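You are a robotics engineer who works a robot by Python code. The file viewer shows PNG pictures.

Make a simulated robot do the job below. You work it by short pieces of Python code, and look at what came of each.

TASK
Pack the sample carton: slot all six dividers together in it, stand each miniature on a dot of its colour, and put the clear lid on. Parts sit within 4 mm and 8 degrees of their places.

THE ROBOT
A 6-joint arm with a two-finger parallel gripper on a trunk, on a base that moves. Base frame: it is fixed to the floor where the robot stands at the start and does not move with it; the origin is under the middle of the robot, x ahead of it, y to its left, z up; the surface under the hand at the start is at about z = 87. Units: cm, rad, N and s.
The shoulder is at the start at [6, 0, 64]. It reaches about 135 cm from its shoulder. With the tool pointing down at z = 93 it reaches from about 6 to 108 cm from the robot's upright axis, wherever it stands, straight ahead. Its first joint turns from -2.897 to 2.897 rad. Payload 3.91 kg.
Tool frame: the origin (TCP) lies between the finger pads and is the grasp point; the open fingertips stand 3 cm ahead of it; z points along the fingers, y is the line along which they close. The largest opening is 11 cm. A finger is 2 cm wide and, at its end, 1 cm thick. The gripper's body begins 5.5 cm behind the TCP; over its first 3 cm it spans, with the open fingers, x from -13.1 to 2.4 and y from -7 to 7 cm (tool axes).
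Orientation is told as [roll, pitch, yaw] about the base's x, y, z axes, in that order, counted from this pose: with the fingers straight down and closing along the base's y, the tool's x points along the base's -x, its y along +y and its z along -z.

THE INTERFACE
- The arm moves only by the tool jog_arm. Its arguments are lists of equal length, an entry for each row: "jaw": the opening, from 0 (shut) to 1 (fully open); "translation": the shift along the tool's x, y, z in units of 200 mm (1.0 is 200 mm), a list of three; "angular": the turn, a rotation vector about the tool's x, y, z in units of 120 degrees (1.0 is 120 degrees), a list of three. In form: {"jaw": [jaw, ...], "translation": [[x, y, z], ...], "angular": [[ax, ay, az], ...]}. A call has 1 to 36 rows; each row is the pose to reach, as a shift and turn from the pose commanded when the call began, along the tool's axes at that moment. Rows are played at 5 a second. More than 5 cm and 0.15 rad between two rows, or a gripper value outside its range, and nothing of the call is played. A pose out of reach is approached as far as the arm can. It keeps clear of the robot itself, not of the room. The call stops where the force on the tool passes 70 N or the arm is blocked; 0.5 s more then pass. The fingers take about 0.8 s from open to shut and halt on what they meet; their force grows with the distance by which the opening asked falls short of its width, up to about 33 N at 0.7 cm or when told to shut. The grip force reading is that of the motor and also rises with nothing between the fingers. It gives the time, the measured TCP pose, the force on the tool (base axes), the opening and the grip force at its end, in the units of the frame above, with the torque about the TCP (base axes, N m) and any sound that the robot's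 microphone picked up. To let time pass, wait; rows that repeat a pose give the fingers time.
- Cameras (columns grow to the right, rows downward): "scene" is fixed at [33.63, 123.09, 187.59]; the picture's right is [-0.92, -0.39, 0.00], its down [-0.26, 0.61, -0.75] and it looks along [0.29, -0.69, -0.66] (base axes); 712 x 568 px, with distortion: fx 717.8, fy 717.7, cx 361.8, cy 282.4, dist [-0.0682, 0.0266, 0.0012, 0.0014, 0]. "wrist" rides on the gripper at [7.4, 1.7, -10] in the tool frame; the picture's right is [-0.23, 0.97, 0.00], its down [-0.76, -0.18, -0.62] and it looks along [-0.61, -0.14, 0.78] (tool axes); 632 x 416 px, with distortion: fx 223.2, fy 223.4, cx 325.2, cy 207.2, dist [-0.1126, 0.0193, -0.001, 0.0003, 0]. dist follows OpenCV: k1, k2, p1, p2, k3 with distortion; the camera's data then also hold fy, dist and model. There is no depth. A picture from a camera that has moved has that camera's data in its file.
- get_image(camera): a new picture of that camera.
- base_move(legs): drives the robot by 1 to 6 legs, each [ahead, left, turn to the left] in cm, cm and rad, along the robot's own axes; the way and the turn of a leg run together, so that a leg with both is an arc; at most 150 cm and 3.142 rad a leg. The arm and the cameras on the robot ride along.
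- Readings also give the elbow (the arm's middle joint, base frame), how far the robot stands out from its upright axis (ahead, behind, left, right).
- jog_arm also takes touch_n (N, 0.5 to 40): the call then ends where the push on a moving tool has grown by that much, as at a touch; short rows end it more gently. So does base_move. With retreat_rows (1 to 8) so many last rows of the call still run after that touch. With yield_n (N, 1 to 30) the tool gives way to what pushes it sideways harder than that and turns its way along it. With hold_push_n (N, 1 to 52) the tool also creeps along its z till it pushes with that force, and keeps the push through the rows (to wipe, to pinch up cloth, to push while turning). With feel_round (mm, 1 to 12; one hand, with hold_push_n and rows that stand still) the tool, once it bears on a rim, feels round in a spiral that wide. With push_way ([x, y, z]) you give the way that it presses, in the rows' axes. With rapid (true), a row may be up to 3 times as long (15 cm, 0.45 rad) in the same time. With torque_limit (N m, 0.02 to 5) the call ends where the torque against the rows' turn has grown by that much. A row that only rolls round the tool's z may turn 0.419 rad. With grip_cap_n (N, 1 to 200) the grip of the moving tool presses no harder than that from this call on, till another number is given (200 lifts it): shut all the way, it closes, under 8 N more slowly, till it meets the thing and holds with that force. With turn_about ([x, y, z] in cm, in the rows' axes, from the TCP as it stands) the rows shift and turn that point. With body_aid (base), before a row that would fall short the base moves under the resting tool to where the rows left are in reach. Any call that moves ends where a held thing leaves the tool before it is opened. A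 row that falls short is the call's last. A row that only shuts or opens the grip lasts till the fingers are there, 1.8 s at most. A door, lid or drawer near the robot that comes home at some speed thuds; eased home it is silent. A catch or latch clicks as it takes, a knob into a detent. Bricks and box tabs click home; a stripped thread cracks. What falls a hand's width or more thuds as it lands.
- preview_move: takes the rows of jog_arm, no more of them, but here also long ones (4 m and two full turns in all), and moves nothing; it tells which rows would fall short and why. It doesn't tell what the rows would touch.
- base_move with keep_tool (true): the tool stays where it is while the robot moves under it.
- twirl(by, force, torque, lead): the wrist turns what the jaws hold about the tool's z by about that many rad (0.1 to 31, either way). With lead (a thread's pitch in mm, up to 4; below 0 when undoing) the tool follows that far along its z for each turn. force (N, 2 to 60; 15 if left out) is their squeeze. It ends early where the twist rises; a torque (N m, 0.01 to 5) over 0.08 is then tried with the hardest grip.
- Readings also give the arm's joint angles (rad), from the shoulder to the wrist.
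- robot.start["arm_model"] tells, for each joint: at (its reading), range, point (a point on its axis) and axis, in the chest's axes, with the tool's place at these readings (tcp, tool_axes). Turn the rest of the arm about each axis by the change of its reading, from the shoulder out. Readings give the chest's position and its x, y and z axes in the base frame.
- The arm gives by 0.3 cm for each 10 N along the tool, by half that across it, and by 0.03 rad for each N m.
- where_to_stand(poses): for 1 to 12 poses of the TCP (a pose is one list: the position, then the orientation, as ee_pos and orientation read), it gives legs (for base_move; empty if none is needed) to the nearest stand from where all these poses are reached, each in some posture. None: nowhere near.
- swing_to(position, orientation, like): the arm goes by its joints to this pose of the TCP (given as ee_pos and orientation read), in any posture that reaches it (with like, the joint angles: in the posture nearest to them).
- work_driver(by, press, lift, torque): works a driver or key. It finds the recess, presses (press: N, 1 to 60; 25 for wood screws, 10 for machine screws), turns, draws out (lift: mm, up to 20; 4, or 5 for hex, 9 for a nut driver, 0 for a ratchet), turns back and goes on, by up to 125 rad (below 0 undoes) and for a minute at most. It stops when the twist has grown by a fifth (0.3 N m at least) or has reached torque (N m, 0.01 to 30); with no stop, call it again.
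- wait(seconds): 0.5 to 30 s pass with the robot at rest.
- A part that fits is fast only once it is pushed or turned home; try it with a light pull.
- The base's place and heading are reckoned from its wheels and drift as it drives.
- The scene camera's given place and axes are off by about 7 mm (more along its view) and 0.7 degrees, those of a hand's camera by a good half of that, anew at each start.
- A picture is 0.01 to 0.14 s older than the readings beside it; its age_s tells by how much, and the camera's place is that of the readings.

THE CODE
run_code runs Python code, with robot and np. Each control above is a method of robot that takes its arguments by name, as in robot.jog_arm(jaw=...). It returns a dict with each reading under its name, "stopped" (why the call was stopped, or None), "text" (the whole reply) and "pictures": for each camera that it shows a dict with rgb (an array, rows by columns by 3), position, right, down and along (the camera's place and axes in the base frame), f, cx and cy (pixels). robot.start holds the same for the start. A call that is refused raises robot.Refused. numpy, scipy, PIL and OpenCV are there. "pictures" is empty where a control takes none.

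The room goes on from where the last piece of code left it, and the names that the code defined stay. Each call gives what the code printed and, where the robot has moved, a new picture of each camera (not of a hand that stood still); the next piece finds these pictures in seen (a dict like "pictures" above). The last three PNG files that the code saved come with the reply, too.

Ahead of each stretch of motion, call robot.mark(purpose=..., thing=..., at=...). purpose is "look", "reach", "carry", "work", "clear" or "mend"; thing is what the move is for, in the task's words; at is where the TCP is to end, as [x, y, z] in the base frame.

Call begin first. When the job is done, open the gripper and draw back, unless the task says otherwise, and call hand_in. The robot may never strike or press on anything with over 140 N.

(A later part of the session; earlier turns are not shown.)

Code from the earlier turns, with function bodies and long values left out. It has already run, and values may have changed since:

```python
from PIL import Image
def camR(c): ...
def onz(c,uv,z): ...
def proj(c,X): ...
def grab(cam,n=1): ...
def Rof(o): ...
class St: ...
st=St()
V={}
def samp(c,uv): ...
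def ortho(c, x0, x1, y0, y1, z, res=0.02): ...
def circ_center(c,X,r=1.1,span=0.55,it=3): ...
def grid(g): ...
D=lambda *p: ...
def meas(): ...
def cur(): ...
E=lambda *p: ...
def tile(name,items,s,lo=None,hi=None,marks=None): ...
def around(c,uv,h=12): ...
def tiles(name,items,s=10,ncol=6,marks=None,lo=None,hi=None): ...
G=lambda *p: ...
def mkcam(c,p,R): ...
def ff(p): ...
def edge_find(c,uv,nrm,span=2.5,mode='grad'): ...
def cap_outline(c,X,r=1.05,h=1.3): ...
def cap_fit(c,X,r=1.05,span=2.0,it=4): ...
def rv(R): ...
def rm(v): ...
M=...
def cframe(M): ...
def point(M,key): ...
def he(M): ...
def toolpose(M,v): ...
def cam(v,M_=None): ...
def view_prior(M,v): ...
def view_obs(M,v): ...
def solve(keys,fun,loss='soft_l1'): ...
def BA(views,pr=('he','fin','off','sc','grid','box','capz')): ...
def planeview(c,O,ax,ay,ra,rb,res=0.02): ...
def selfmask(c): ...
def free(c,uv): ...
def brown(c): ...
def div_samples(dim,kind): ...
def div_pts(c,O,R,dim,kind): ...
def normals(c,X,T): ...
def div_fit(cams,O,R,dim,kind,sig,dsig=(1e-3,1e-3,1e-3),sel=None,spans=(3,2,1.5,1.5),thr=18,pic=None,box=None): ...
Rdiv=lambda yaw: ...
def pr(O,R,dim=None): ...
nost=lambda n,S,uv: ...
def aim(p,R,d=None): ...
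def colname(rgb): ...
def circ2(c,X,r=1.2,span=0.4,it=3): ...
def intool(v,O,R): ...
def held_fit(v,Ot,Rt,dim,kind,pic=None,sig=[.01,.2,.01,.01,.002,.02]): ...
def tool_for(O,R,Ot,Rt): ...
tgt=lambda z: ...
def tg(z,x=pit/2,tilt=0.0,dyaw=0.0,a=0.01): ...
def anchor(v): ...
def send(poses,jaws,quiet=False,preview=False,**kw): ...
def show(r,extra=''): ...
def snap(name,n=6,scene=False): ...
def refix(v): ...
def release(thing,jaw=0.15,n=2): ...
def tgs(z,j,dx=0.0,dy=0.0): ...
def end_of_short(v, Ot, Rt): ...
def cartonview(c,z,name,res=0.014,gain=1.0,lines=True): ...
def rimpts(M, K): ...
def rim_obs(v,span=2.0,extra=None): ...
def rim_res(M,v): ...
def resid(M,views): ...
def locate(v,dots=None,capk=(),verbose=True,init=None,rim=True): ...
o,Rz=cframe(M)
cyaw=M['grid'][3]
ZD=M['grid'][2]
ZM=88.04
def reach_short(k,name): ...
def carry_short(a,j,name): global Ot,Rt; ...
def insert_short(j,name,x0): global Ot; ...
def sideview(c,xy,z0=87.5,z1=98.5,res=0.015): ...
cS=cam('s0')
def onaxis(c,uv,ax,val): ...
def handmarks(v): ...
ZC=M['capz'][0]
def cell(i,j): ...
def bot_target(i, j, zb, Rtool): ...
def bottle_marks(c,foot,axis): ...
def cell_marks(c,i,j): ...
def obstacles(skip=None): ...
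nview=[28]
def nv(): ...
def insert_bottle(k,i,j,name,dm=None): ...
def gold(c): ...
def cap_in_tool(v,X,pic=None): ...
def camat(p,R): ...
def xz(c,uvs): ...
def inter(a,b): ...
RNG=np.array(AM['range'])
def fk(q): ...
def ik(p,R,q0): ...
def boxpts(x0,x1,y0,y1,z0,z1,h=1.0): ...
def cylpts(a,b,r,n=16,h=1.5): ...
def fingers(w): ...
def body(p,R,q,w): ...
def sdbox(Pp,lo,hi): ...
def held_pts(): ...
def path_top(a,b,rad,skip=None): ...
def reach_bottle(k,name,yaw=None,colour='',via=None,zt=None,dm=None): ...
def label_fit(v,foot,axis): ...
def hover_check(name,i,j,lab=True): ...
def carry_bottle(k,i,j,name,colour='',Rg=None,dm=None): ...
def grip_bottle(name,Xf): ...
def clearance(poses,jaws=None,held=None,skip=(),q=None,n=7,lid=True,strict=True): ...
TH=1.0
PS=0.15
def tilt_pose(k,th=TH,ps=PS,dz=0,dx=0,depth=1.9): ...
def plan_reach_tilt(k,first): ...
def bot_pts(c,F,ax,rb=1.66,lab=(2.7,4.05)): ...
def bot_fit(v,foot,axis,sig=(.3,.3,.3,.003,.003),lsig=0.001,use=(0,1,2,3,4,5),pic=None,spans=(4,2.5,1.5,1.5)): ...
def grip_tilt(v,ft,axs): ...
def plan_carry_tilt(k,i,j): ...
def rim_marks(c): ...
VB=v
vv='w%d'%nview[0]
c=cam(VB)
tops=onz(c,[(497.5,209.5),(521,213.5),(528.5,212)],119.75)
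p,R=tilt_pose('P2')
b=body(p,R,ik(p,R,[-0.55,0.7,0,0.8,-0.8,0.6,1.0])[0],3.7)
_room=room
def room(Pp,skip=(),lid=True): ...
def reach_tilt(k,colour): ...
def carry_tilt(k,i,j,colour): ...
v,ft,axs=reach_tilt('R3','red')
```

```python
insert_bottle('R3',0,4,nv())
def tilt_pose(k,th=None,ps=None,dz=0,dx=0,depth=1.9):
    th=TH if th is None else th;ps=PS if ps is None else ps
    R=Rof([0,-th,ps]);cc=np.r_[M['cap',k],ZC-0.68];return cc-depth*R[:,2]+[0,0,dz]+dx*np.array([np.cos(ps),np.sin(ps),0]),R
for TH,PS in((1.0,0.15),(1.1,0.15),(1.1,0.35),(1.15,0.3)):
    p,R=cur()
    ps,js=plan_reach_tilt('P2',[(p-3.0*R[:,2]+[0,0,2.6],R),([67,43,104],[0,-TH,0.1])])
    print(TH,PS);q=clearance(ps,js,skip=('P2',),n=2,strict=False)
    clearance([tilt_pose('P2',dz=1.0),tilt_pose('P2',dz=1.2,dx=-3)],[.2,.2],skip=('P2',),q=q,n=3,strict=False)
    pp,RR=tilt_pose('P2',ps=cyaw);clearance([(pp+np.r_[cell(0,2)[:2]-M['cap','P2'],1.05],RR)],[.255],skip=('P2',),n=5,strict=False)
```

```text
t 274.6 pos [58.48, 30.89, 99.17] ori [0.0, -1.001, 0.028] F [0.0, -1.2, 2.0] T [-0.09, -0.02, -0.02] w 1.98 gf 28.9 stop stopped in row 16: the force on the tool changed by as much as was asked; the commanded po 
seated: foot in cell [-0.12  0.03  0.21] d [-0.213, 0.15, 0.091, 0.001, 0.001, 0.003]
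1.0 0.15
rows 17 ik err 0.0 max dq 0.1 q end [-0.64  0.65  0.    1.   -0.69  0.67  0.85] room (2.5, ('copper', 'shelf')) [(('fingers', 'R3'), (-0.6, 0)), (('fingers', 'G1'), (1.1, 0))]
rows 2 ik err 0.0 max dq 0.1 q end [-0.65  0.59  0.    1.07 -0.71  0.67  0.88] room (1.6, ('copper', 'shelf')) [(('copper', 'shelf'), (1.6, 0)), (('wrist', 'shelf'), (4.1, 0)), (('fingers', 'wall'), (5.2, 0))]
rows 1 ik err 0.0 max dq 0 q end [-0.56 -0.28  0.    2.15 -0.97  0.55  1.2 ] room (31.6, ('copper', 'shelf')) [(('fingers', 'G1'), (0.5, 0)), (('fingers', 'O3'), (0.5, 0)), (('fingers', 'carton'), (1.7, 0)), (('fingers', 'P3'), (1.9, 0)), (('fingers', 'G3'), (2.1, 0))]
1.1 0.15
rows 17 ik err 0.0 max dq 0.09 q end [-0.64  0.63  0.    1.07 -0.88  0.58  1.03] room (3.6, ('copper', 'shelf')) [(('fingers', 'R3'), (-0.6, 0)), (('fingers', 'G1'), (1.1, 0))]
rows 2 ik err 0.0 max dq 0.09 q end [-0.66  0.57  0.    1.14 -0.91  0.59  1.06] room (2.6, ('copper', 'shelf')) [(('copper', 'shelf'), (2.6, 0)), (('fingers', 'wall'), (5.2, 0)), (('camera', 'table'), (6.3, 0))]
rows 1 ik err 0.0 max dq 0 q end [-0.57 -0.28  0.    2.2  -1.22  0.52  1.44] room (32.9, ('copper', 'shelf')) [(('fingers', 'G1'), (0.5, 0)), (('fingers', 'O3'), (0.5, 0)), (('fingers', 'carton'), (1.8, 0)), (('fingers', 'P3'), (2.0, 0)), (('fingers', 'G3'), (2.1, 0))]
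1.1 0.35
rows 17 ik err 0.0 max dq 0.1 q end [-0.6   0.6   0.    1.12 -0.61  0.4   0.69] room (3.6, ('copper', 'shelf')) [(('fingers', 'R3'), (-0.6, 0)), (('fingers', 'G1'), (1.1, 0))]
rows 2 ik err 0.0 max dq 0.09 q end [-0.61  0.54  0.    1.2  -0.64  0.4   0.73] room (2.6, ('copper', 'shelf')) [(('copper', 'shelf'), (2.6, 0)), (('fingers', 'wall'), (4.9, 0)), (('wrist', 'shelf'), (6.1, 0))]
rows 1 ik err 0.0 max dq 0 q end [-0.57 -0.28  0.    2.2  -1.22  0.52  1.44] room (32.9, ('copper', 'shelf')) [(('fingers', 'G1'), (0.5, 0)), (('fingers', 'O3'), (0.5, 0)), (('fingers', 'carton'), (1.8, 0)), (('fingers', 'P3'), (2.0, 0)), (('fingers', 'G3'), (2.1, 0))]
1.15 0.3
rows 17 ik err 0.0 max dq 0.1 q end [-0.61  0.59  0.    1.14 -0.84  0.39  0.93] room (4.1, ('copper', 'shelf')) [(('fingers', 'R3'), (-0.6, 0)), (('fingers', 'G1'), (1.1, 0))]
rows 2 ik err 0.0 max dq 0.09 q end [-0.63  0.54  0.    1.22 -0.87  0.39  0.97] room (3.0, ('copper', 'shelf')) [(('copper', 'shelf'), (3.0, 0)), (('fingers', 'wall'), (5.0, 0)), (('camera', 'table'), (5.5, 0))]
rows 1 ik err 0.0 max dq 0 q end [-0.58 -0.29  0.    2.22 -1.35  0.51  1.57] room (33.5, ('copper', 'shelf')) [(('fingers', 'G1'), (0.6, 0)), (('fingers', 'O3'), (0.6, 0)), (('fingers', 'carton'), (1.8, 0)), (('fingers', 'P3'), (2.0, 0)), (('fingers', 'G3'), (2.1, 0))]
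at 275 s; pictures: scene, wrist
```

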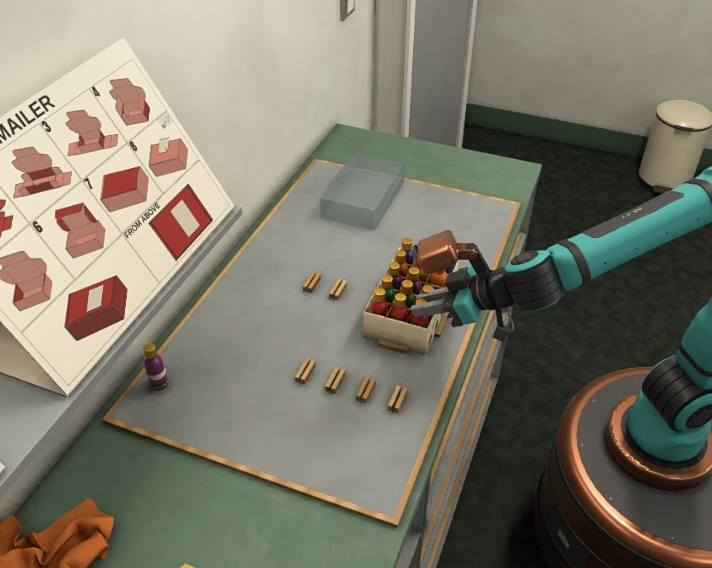

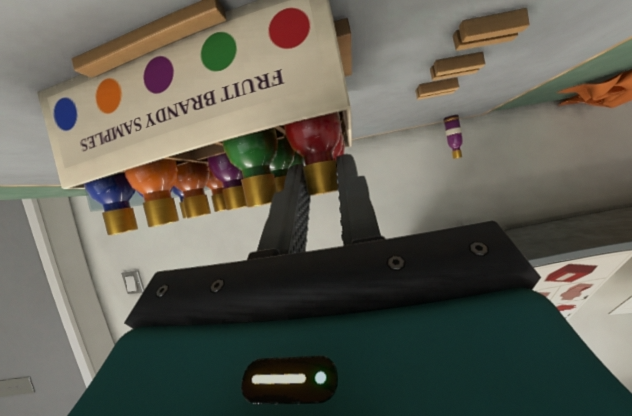

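```python
TH,PS=1.1,0.15
release('red miniature',0.255)
v,ft,axs=reach_tilt('P2','purple');grip_tilt(v,ft,axs);carry_tilt('P2',0,2,'purple')
```

```text
t 275.4 pos [58.69, 30.89, 99.18] ori [-0.002, -1.001, 0.03] F [0.0, -0.1, 0.1] T [-0.01, 0.01, -0.01] w 2.78 gf 0.0 stop  
   mean force [-0.02, -0.01, 0.38]
rows 17 ik err 0.0 max dq 0.09 q end [-0.64  0.63  0.    1.07 -0.88  0.58  1.03] room (3.6, ('copper', 'shelf')) [(('fingers', 'R3'), (0.1, 0)), (('fingers', 'G1'), (0.4, 0)), (('fingers', 'R2'), (2.2, 0)), (('fingers', 'G3'), (2.3, 0)), (('fingers', 'carton'), (2.6, 0)), (('copper', 'shelf'), (3.6, 16)), (('fingers', 'R1'), (4.5, 4))]
t 279.4 pos [98.84, 58.91, 97.68] ori [-0.005, -1.105, 0.154] F [-0.1, 0.3, -0.7] T [0.01, 0.0, 0.0] w 3.73 gf 0.0 stop  
bottle [100.39  59.24  88.11] shift [-0.086, 0.094, 0.071, 0.001, 0.0, -0.0, 0.0] sd [0.028, 0.011, 0.01, 0.003, 0.003] n 60 med 0.52
cap centre in tool [0.12 0.04 1.83]
t 280.9 pos [98.74, 58.93, 97.68] ori [0.0, -1.102, 0.15] F [0.1, -0.9, 0.6] T [-0.04, -0.01, -0.02] w 1.99 gf 29.0 stop  
   mean force [0.27, -0.08, 0.2]
rows 20 ik err 0.0 max dq 0.1 q end [-0.57 -0.3   0.    2.1  -1.05  0.56  1.24] room (2.9, ('copper', 'shelf')) [(('held', 'carton'), (0.4, 19)), (('held', 'P3'), (0.6, 18)), (('held', 'O3'), (0.6, 18)), (('held', 'table'), (0.9, 0)), (('held', 'G1'), (0.9, 19)), (('held', 'G3'), (1.4, 15)), (('held', 'R2'), (1.5, 14))]
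t 285.4 pos [58.78, 22.58, 105.11] ori [0.0, -1.1, 0.027] F [-0.3, 0.1, -0.5] T [-0.02, -0.01, 0.0] w 1.99 gf 29.6 stop  
w69 obs [] rms None rim 18 0.14 
  d [-0.1279, 0.0481, 0.1897, -0.0008, 0.0037, 0.0002] sd [0.055, 0.062, 0.038] tool [58.776, 22.717, 105.037] [-0.0018, -1.0993, 0.028]
bottle [60.24 22.78 95.41] shift [-0.045, -0.001, 0.009, 0.0, 0.003, -0.0, 0.0] sd [0.033, 0.023, 0.009, 0.005, 0.006] n 49 med 0.46
foot in cell [-0.06 -0.08  6.31] [-0.13 -0.07  6.32] [0.008, -0.002, 1.0]
at 285 s; pictures: scene, wrist, c.png, a.png, b.png
```

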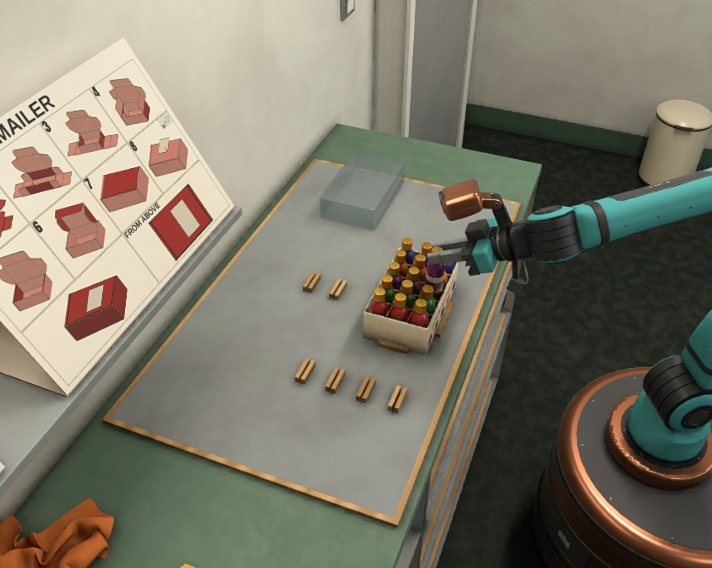

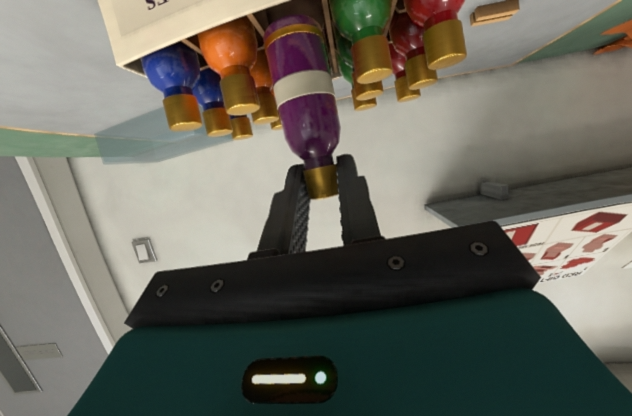

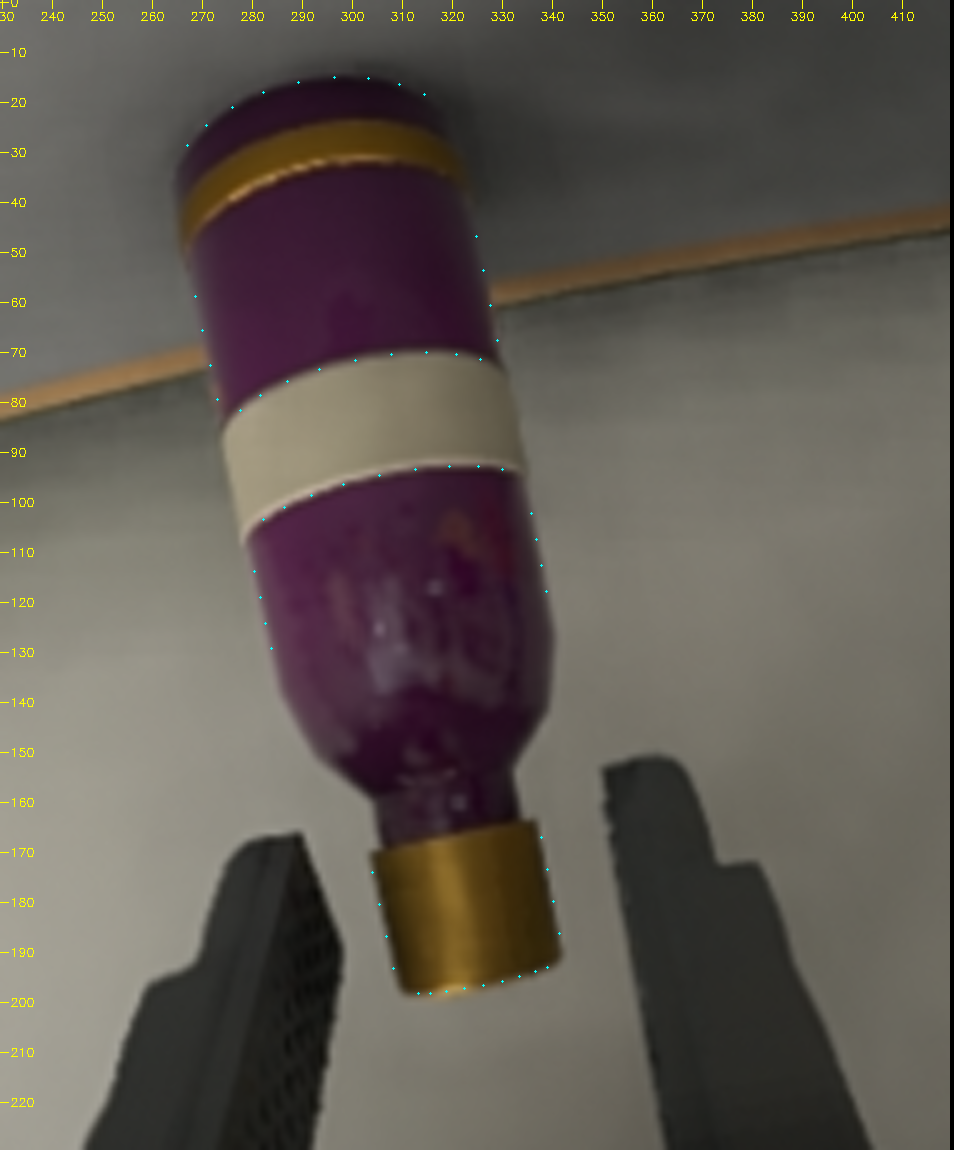

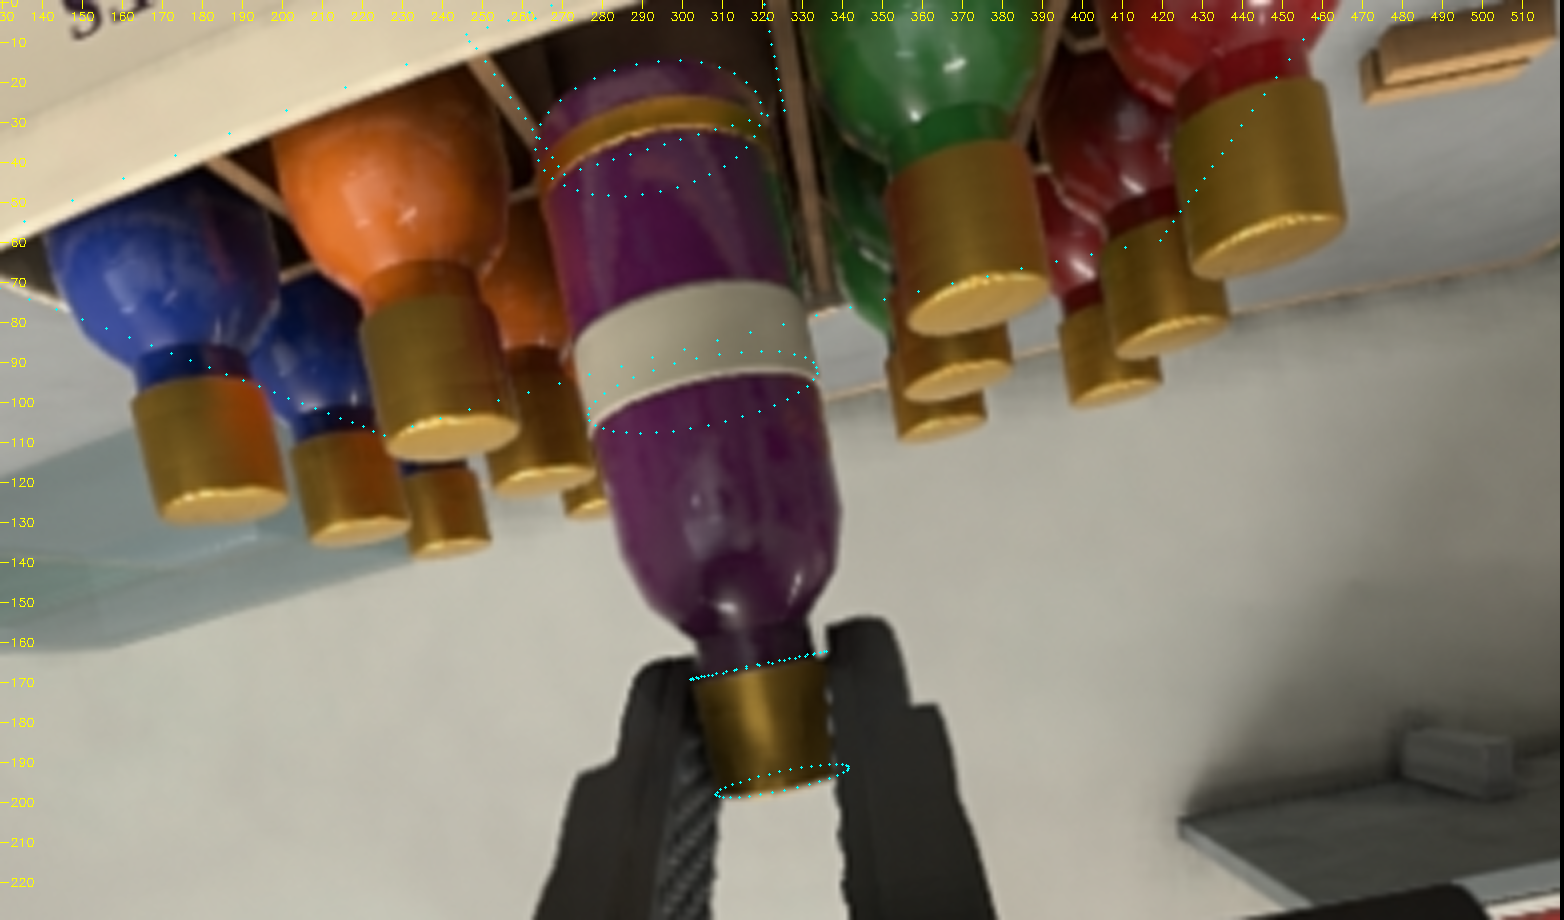

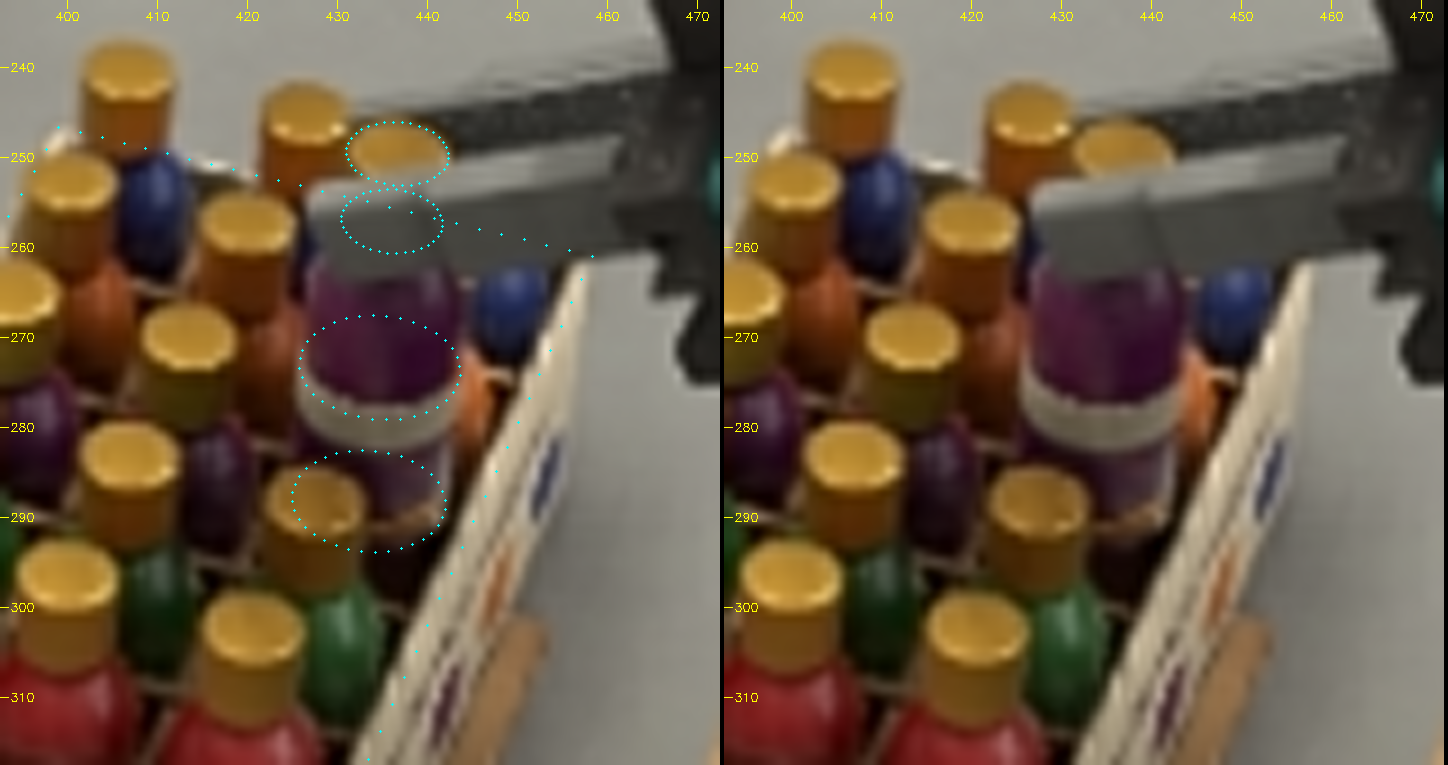

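```python
import inspect
r=insert_bottle('P2',0,2,nv())
print(r if not isinstance(r,dict) else r.get('text'))
```

```text
t 289.2 pos [58.66, 22.67, 98.78] ori [0.0, -1.101, 0.028] F [-0.9, 0.6, 0.6] T [0.04, -0.05, 0.01] w 1.99 gf 28.8 stop stopped in row 16: the force on the tool changed by as much as was asked; the commanded po 
seated: foot in cell [-0.13 -0.12  0.1 ] d [-0.253, -0.05, 0.091, -0.0, 0.002, 0.001]
[-0.13 -0.12  0.1 ]
at 289 s; pictures: scene, wrist
```

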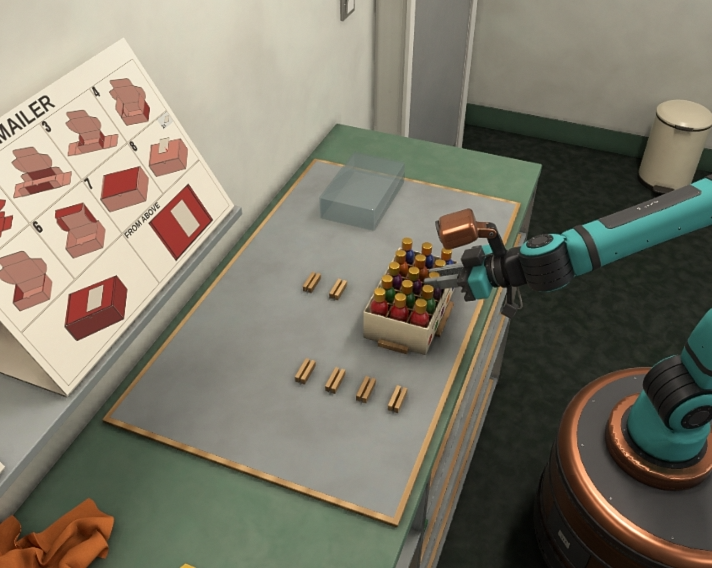

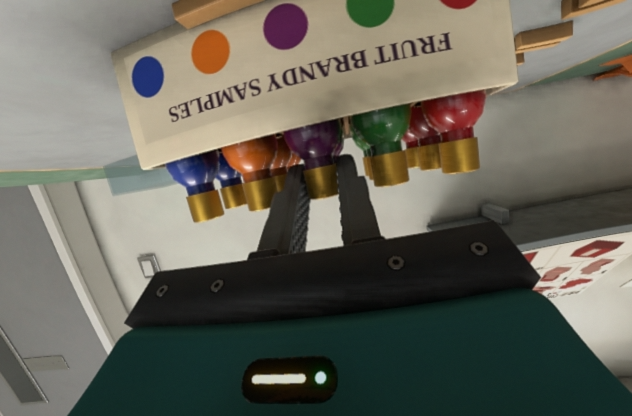

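```python
release('purple miniature',0.255)
print(cur(), meas())
```

```text
at 290 s; pictures: scene, wrist
```

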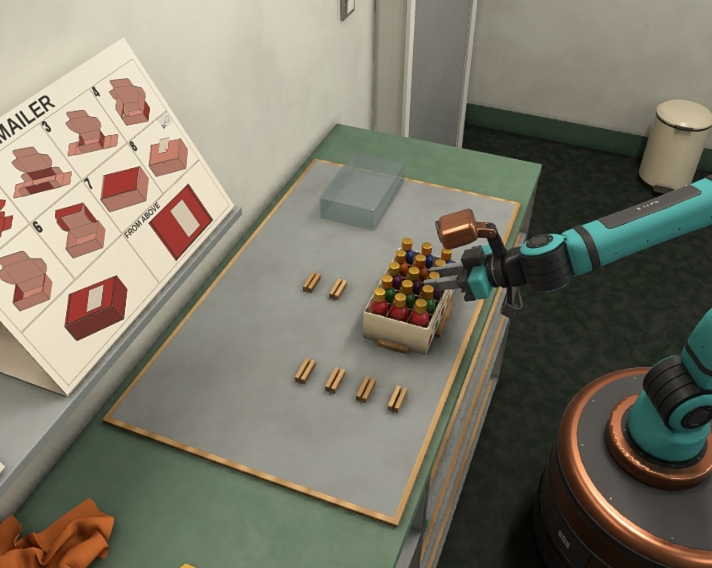

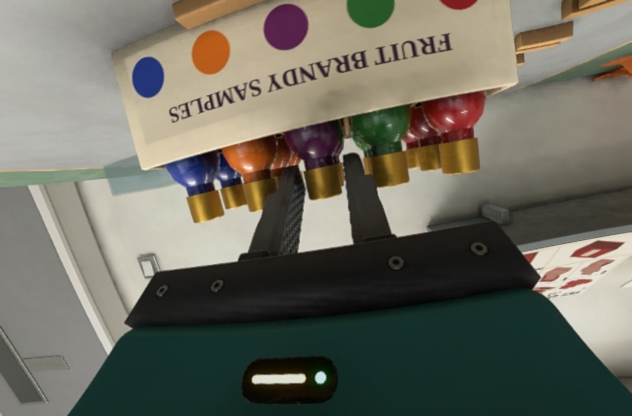

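```python
print([k for k in V.keys()])
for n in ['w0','w1','w44','w47','w60','w63']:
    c=cam(n)
    P=np.array([[x,y,z] for x in (82,95.5) for y in (-20.4,1) for z in (88,93.7)])
    uv=proj(c,P);print(n,np.round(c['position'],1),uv.min(0).round(),uv.max(0).round())
sc=grab('scene',12)
cN=mkcam(sc,cS['position'],camR(cS))
tile('a.png',[(cN,(305,145,420,240))],9,60,190)
```

```text
['w0', 'w1', 'w2', 'w2_s', 's0', 'w3', 'w4', 'w5', 'w5_s', 'w6', 'w7', 'w8', 'w9', 'w9_s', 'w10', 'w11', 'w12', 'w12_s', 'w13', 'w14', 'w15', 'w15_s', 'w16', 'w17', 'w18', 'w18_s', 'w19', 'w20', 'w21', 'w21_s', 'w22', 'w23', 'w24', 'w25', 'w26', 'w27', 'w28', 'w29', 'w30', 'w31', 'w32', 'w33', 'w34', 'w35', 'w36', 'w37', 'w38', 'w39', 'w40', 'w41', 'w42', 'w43', 'w44', 'w45', 'w46', 'w47', 'w48', 'w49', 'w50', 'w51', 'w52', 'w53', 'w54', 'w55', 'w56', 'w57', 'w58', 'w59', 'w60', 'w61', 'w62', 'w62_s', 'w63', 'w63_s', 'w64', 'w65', 'w66', 'w66_s', 'w67', 'w68', 'w69', 'w69_s', 'w70']
w0 [ 57.4  -4.6 129.3] [277. 168.] [388. 247.]
w1 [ 65.6  10.4 122.1] [ 6. 24.] [216. 196.]
w44 [ 96.9  -4.5 108.8] [-6.59e+04 -1.39e+12] [6.58e+11 1.27e+02]
w47 [ 98.6 -23.7 108.7] [371.  50.] [600. 281.]
w60 [ 61.3  24.8 115.9] [104. 219.] [247. 296.]
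w63 [ 46.7  20.2 104.4] [119. 109.] [254. 172.]
at 290 s; pictures: a.png
```

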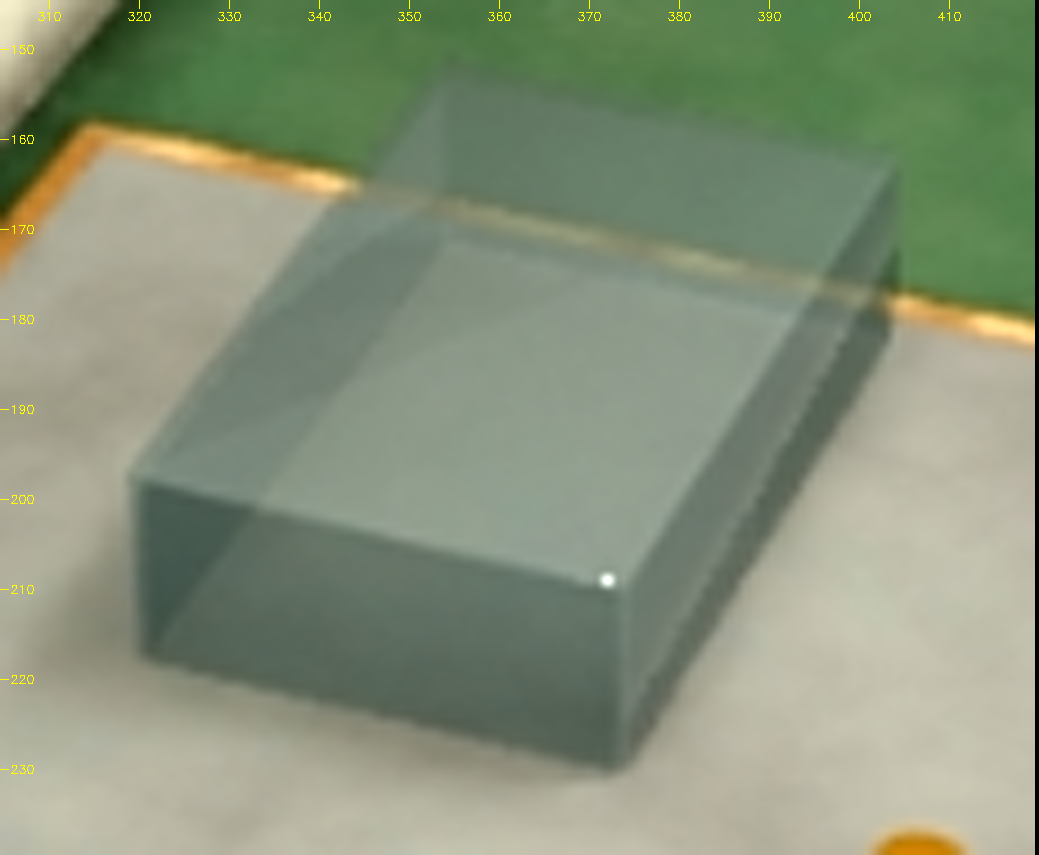

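```python
tile('a.png',[(cam('w47'),(350,30,632,310))],4,40,200)
tile('b.png',[(cam('w44'),(250,0,632,200))],3,40,200)
tile('c.png',[(cam('w63'),(100,90,280,190))],7,40,200)
```

```text
at 290 s; pictures: a.png, b.png, c.png
```

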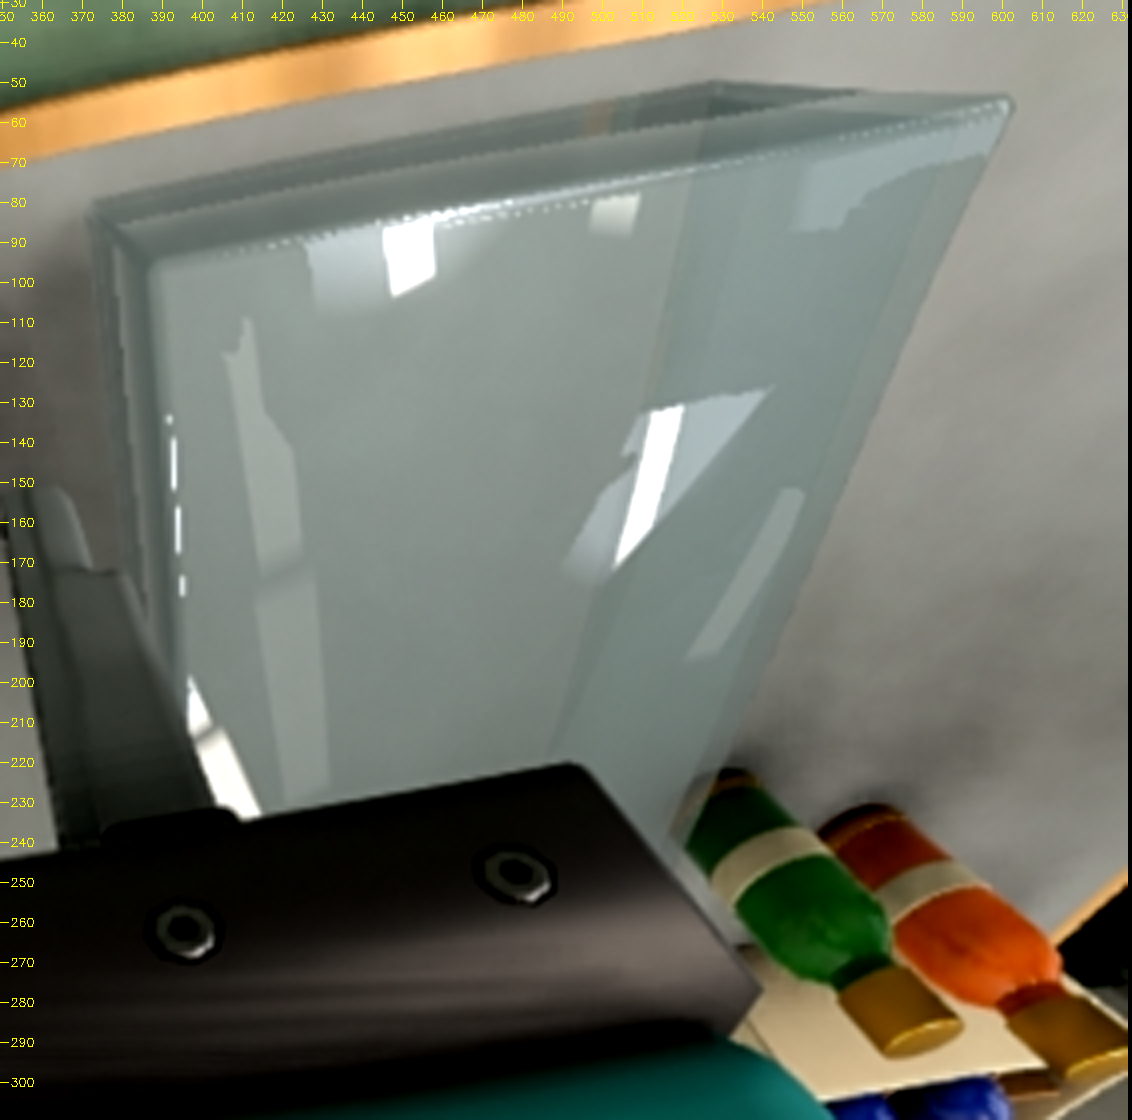

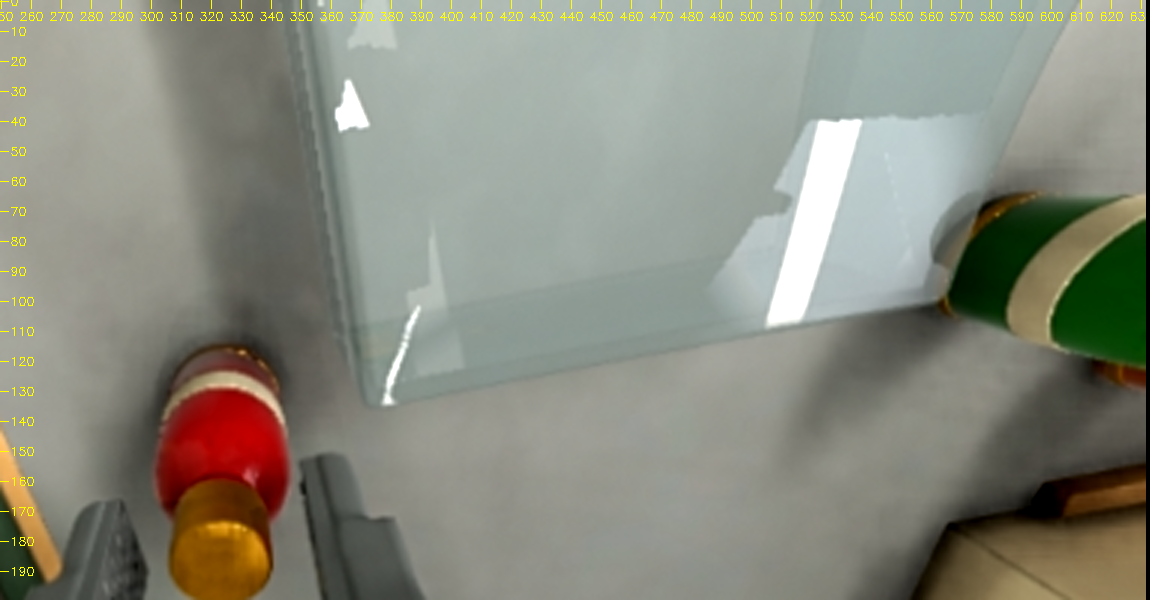

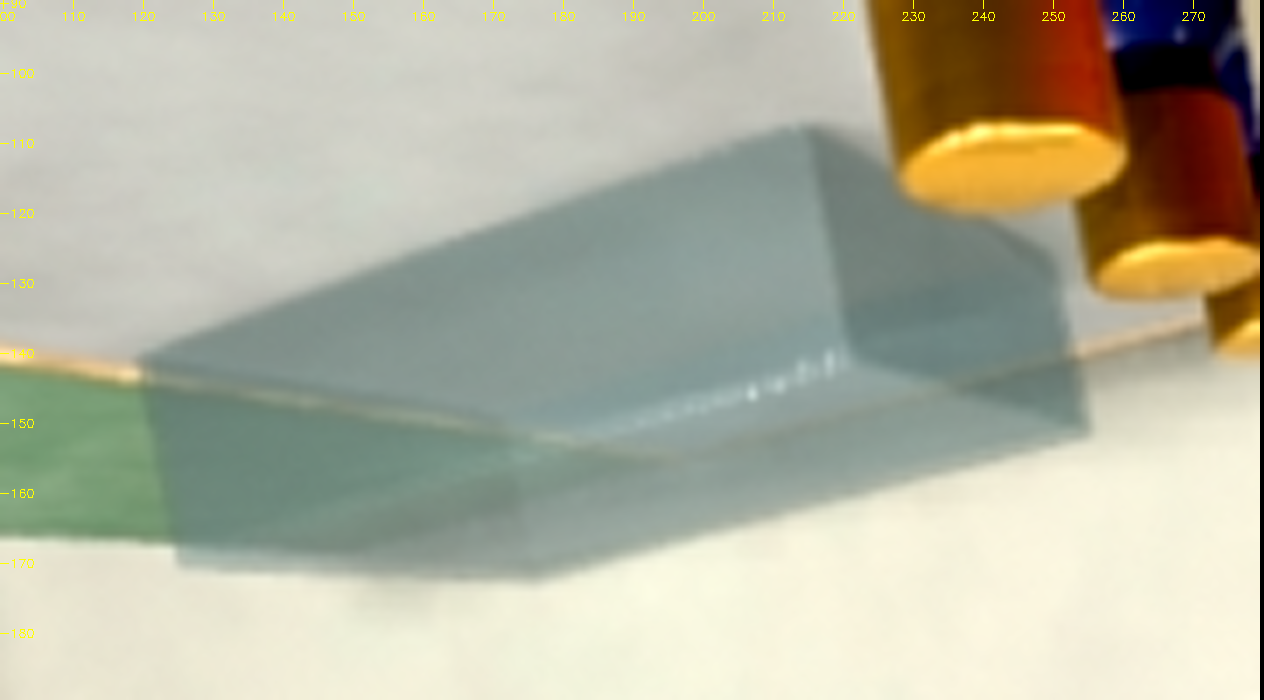

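```python
def Rhor(side,pitch=0.0,yaw=0.027):
    # tool z along +x (yaw), pitched down by pitch; camera (tool x) on +y (side=1) or -y (side=-1)
    z=np.array([1.,0,0]);x=np.array([0,side,0.]);y=np.cross(z,x)
    return rm(np.array([0,0,yaw]))@rm(np.array([0,pitch,0]))@np.array([x,y,z]).T
rng=np.random.default_rng(0)
def allik(p,R,n=40):
    out=[]
    for _ in range(n):
        q0=RNG[:,0]+(RNG[:,1]-RNG[:,0])*rng.random(7)
        q,e=ik(np.array(p,float),R,q0)
        if e<0.05 and not any(np.abs(q-a).max()<0.05 for a in out): out.append(q)
    return out
for nm,p,R in [('push0',[97,-9.7,92],Rof([0,0,np.pi+0.027])),('push0b',[97,-9.7,92],Rof([0,0,-np.pi+0.2])),('push1',[62,-10.5,92],Rof([0,0,np.pi+0.027])),
   ('pinch+',[45.5,-10.5,90.9],Rhor(1)),('pinch-',[45.5,-10.5,90.9],Rhor(-1)),('place+',[54.5,22.7,96],Rhor(1,-0.12)),('place-',[54.5,22.7,96],Rhor(-1,-0.12))]:
    print(nm);[print('   ',q.round(2)) for q in allik(p,R)]
```

```text
push0
push0b
    [ 0.11  0.58  0.    1.04 -0.    1.52  2.83]
push1
    [ 0.19 -0.03  0.    1.88 -0.    1.29  2.93]
pinch+
pinch-
place+
    [-0.66 -0.26  0.    2.47  0.8  -0.97  0.95]
    [-0.67 -0.26  0.    2.47 -2.34  0.97 -2.19]
place-
    [-0.66 -0.26  0.    2.47  0.8  -0.97 -2.19]
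    [-0.66 -0.26  0.    2.47 -2.34  0.97  0.95]
at 290 s; pictures: none, as the robot has not moved
```

```python
tile('a.png',[(cN,(470,150,560,260)),(cN,(360,440,460,560))],8,20,220)
# which stored wrist views see the front edge near y=-10..10 ?
Pe=np.array([[49,y,87.1] for y in np.arange(-25,60,5.)])
for n in V:
    if n.startswith('w') and not n.endswith('_s') and ('v',n) in M:
        c=cam(n);Y=(Pe-c['position'])@camR(c);ok=(Y[:,2]>1)&(np.hypot(Y[:,0],Y[:,1])<2*Y[:,2])
        if ok.any():
            uv=proj(c,Pe[ok]);f=free(c,uv)
            if f.sum(): print(n,c['position'].round(1),Pe[ok][f][:,1])
```

```text
w0 [ 57.4  -4.6 129.3] [-25. -20.]
w1 [ 65.6  10.4 122.1] [30. 35. 40. 45. 50. 55.]
w2 [ 78.4  15.7 113. ] [20. 25. 30. 35. 40. 45. 50.]
w3 [ 78.8  16.1 104.5] [35. 40. 45. 50.]
w4 [ 78.7  16.1 104.5] [35. 40. 45. 50.]
w5 [ 64.9  15.8 112.3] [20. 25. 30. 35. 40.]
w6 [ 64.9  15.8 106. ] [20. 25. 30. 35.]
w7 [ 65.   15.8 105.7] [20. 25. 30. 35.]
w8 [ 64.9  15.7 104.9] [20. 25. 30.]
w9 [ 84.8  16.3 104.5] [45. 50. 55.]
w10 [ 60.8  15.7 112.2] [15. 20. 25. 30. 35. 40.]
w11 [ 60.8  15.6 104.9] [20. 25. 30.]
w12 [ 63.1  38.6 103.8] [40. 45. 50. 55.]
w13 [ 57.4  18.3 111.3] [-5.]
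w15 [ 57.2  38.4 103.8] [40. 45. 50. 55.]
w16 [ 57.1  22.5 111.3] [-5.  0.]
w18 [ 69.2  38.9 103.8] [45. 50. 55.]
w19 [ 57.3  26.8 111.3] [0. 5.]
w21 [ 75.2  39.1 103.7] [55.]
w22 [ 57.2  30.8 111.3] [5.]
w28 [ 47.8  56.  109. ] [20. 25. 30. 35. 40. 45. 50. 55.]
w29 [ 56.9  28.7 116.1] [-5.  0.  5. 10.]
w30 [ 57.1  28.8 110.1] [5.]
w31 [ 48.   61.9 108.8] [25. 30. 35. 40. 45. 50. 55.]
w32 [ 57.3  24.6 116. ] [-10.  -5.   0.   5.]
w33 [ 57.4  24.6 110. ] [0.]
w35 [ 57.6  16.4 116. ] [-15. -10.  -5.]
w37 [ 46.7  22.2 108.9] [-20. -15. -10.  -5.   0.   5.  10.  15.  20.  25.  30.  35.  40.  45.]
w38 [ 57.4  20.5 116. ] [-15. -10.  -5.   0.]
w39 [ 57.4  20.5 110. ] [-5.]
w41 [ 71.1  36.9 124.5] [35. 40. 45. 50. 55.]
w42 [ 67.1   7.5 115.9] [10. 15. 20. 25. 30. 35.]
w43 [ 67.2   7.5 110. ] [10. 15. 20. 25. 30.]
w44 [ 96.9  -4.5 108.8] [35. 40. 45. 50.]
w45 [ 66.8  24.  116.1] [25. 30. 35. 40. 45. 50. 55.]
w46 [ 66.8  23.8 110. ] [25. 30. 35. 40. 45.]
w47 [ 98.6 -23.7 108.7] [20. 25. 30. 35.]
w48 [ 62.6  24.  116. ] [25. 30. 35. 40. 45. 50.]
w49 [ 62.6  23.8 109.9] [25. 30. 35. 40. 45.]
w50 [ 73.1  -5.1 108.8] [ 0.  5. 10. 15. 20.]
w51 [ 58.7  19.7 116.1] [20. 25. 30. 35. 40. 45. 50.]
w52 [ 58.7  19.6 110.1] [20. 25. 30. 35. 40.]
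w53 [ 65.7  -1.5 108.8] [ 0.  5. 10. 15. 20.]
w54 [ 67.   11.8 115.9] [15. 20. 25. 30. 35. 40.]
w55 [ 67.   11.9 110. ] [15. 20. 25. 30. 35.]
w57 [ 53.4  16.3 116. ] [-25. -20. -15. -10.  -5.   0.   5.  10.]
w58 [ 53.4  16.4 109.9] [-15. -10.  -5.   0.   5.]
at 290 s; pictures: a.png
```

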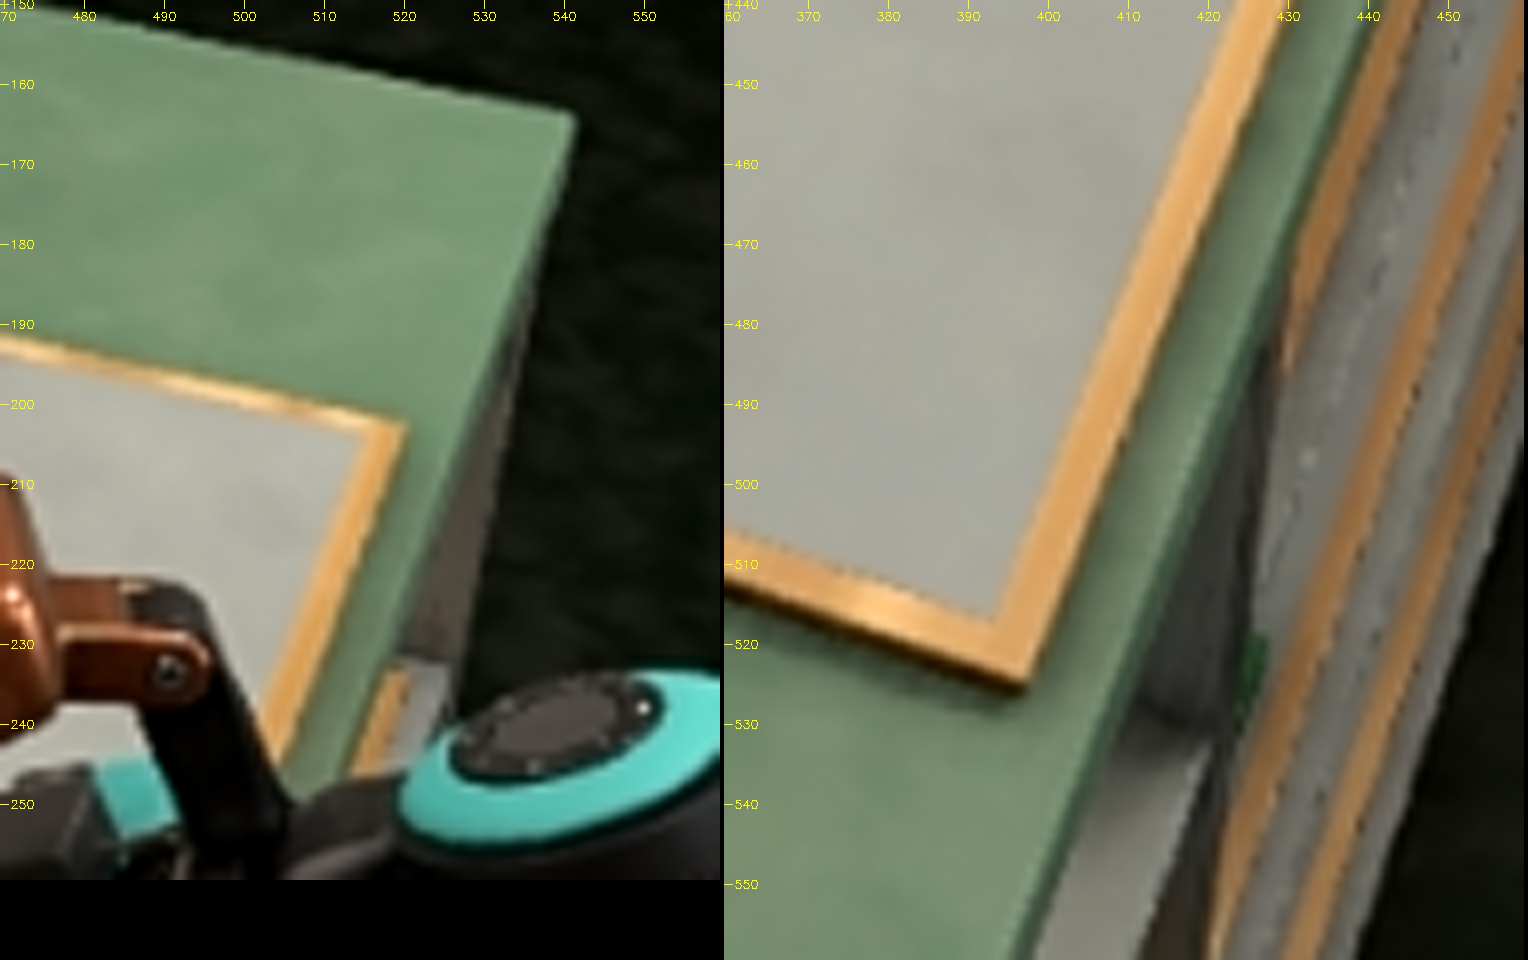

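```python
ex,ey=Rz[:,0],Rz[:,1];ez=np.array([0,0,1.])
ims=[]
for n,rb in (('w37',(-12,8)),('w57',(-36,-16)),('w50',(-26,-6)),('w53',(-26,-6))):
    ims.append(planeview(cam(n),[o[0],o[1],ZM],ex,ey,(-19,-10),rb,0.025))
ims.append(planeview(mkcam(V['s0'],cS['position'],camR(cS)),[o[0],o[1],ZM],ex,ey,(-19,-10),(-46,-26),0.025))
Image.fromarray(np.hstack(ims)).save('a.png')
for n in ('w37','w57','w50','w53'): print(n,Rz.T@(cam(n)['position']-[o[0],o[1],ZM]))
print(Rz.T@(cS['position']-[o[0],o[1],ZM]),o)
```

```text
w37 [-17.8   -0.28  20.84]
w57 [-11.28  -6.4   27.94]
w50 [  7.82 -28.28  20.8 ]
w53 [  0.6  -24.46  20.79]
[-28.36 101.58 100.75] [64.47 22.97  0.  ]
at 290 s; pictures: a.png
```

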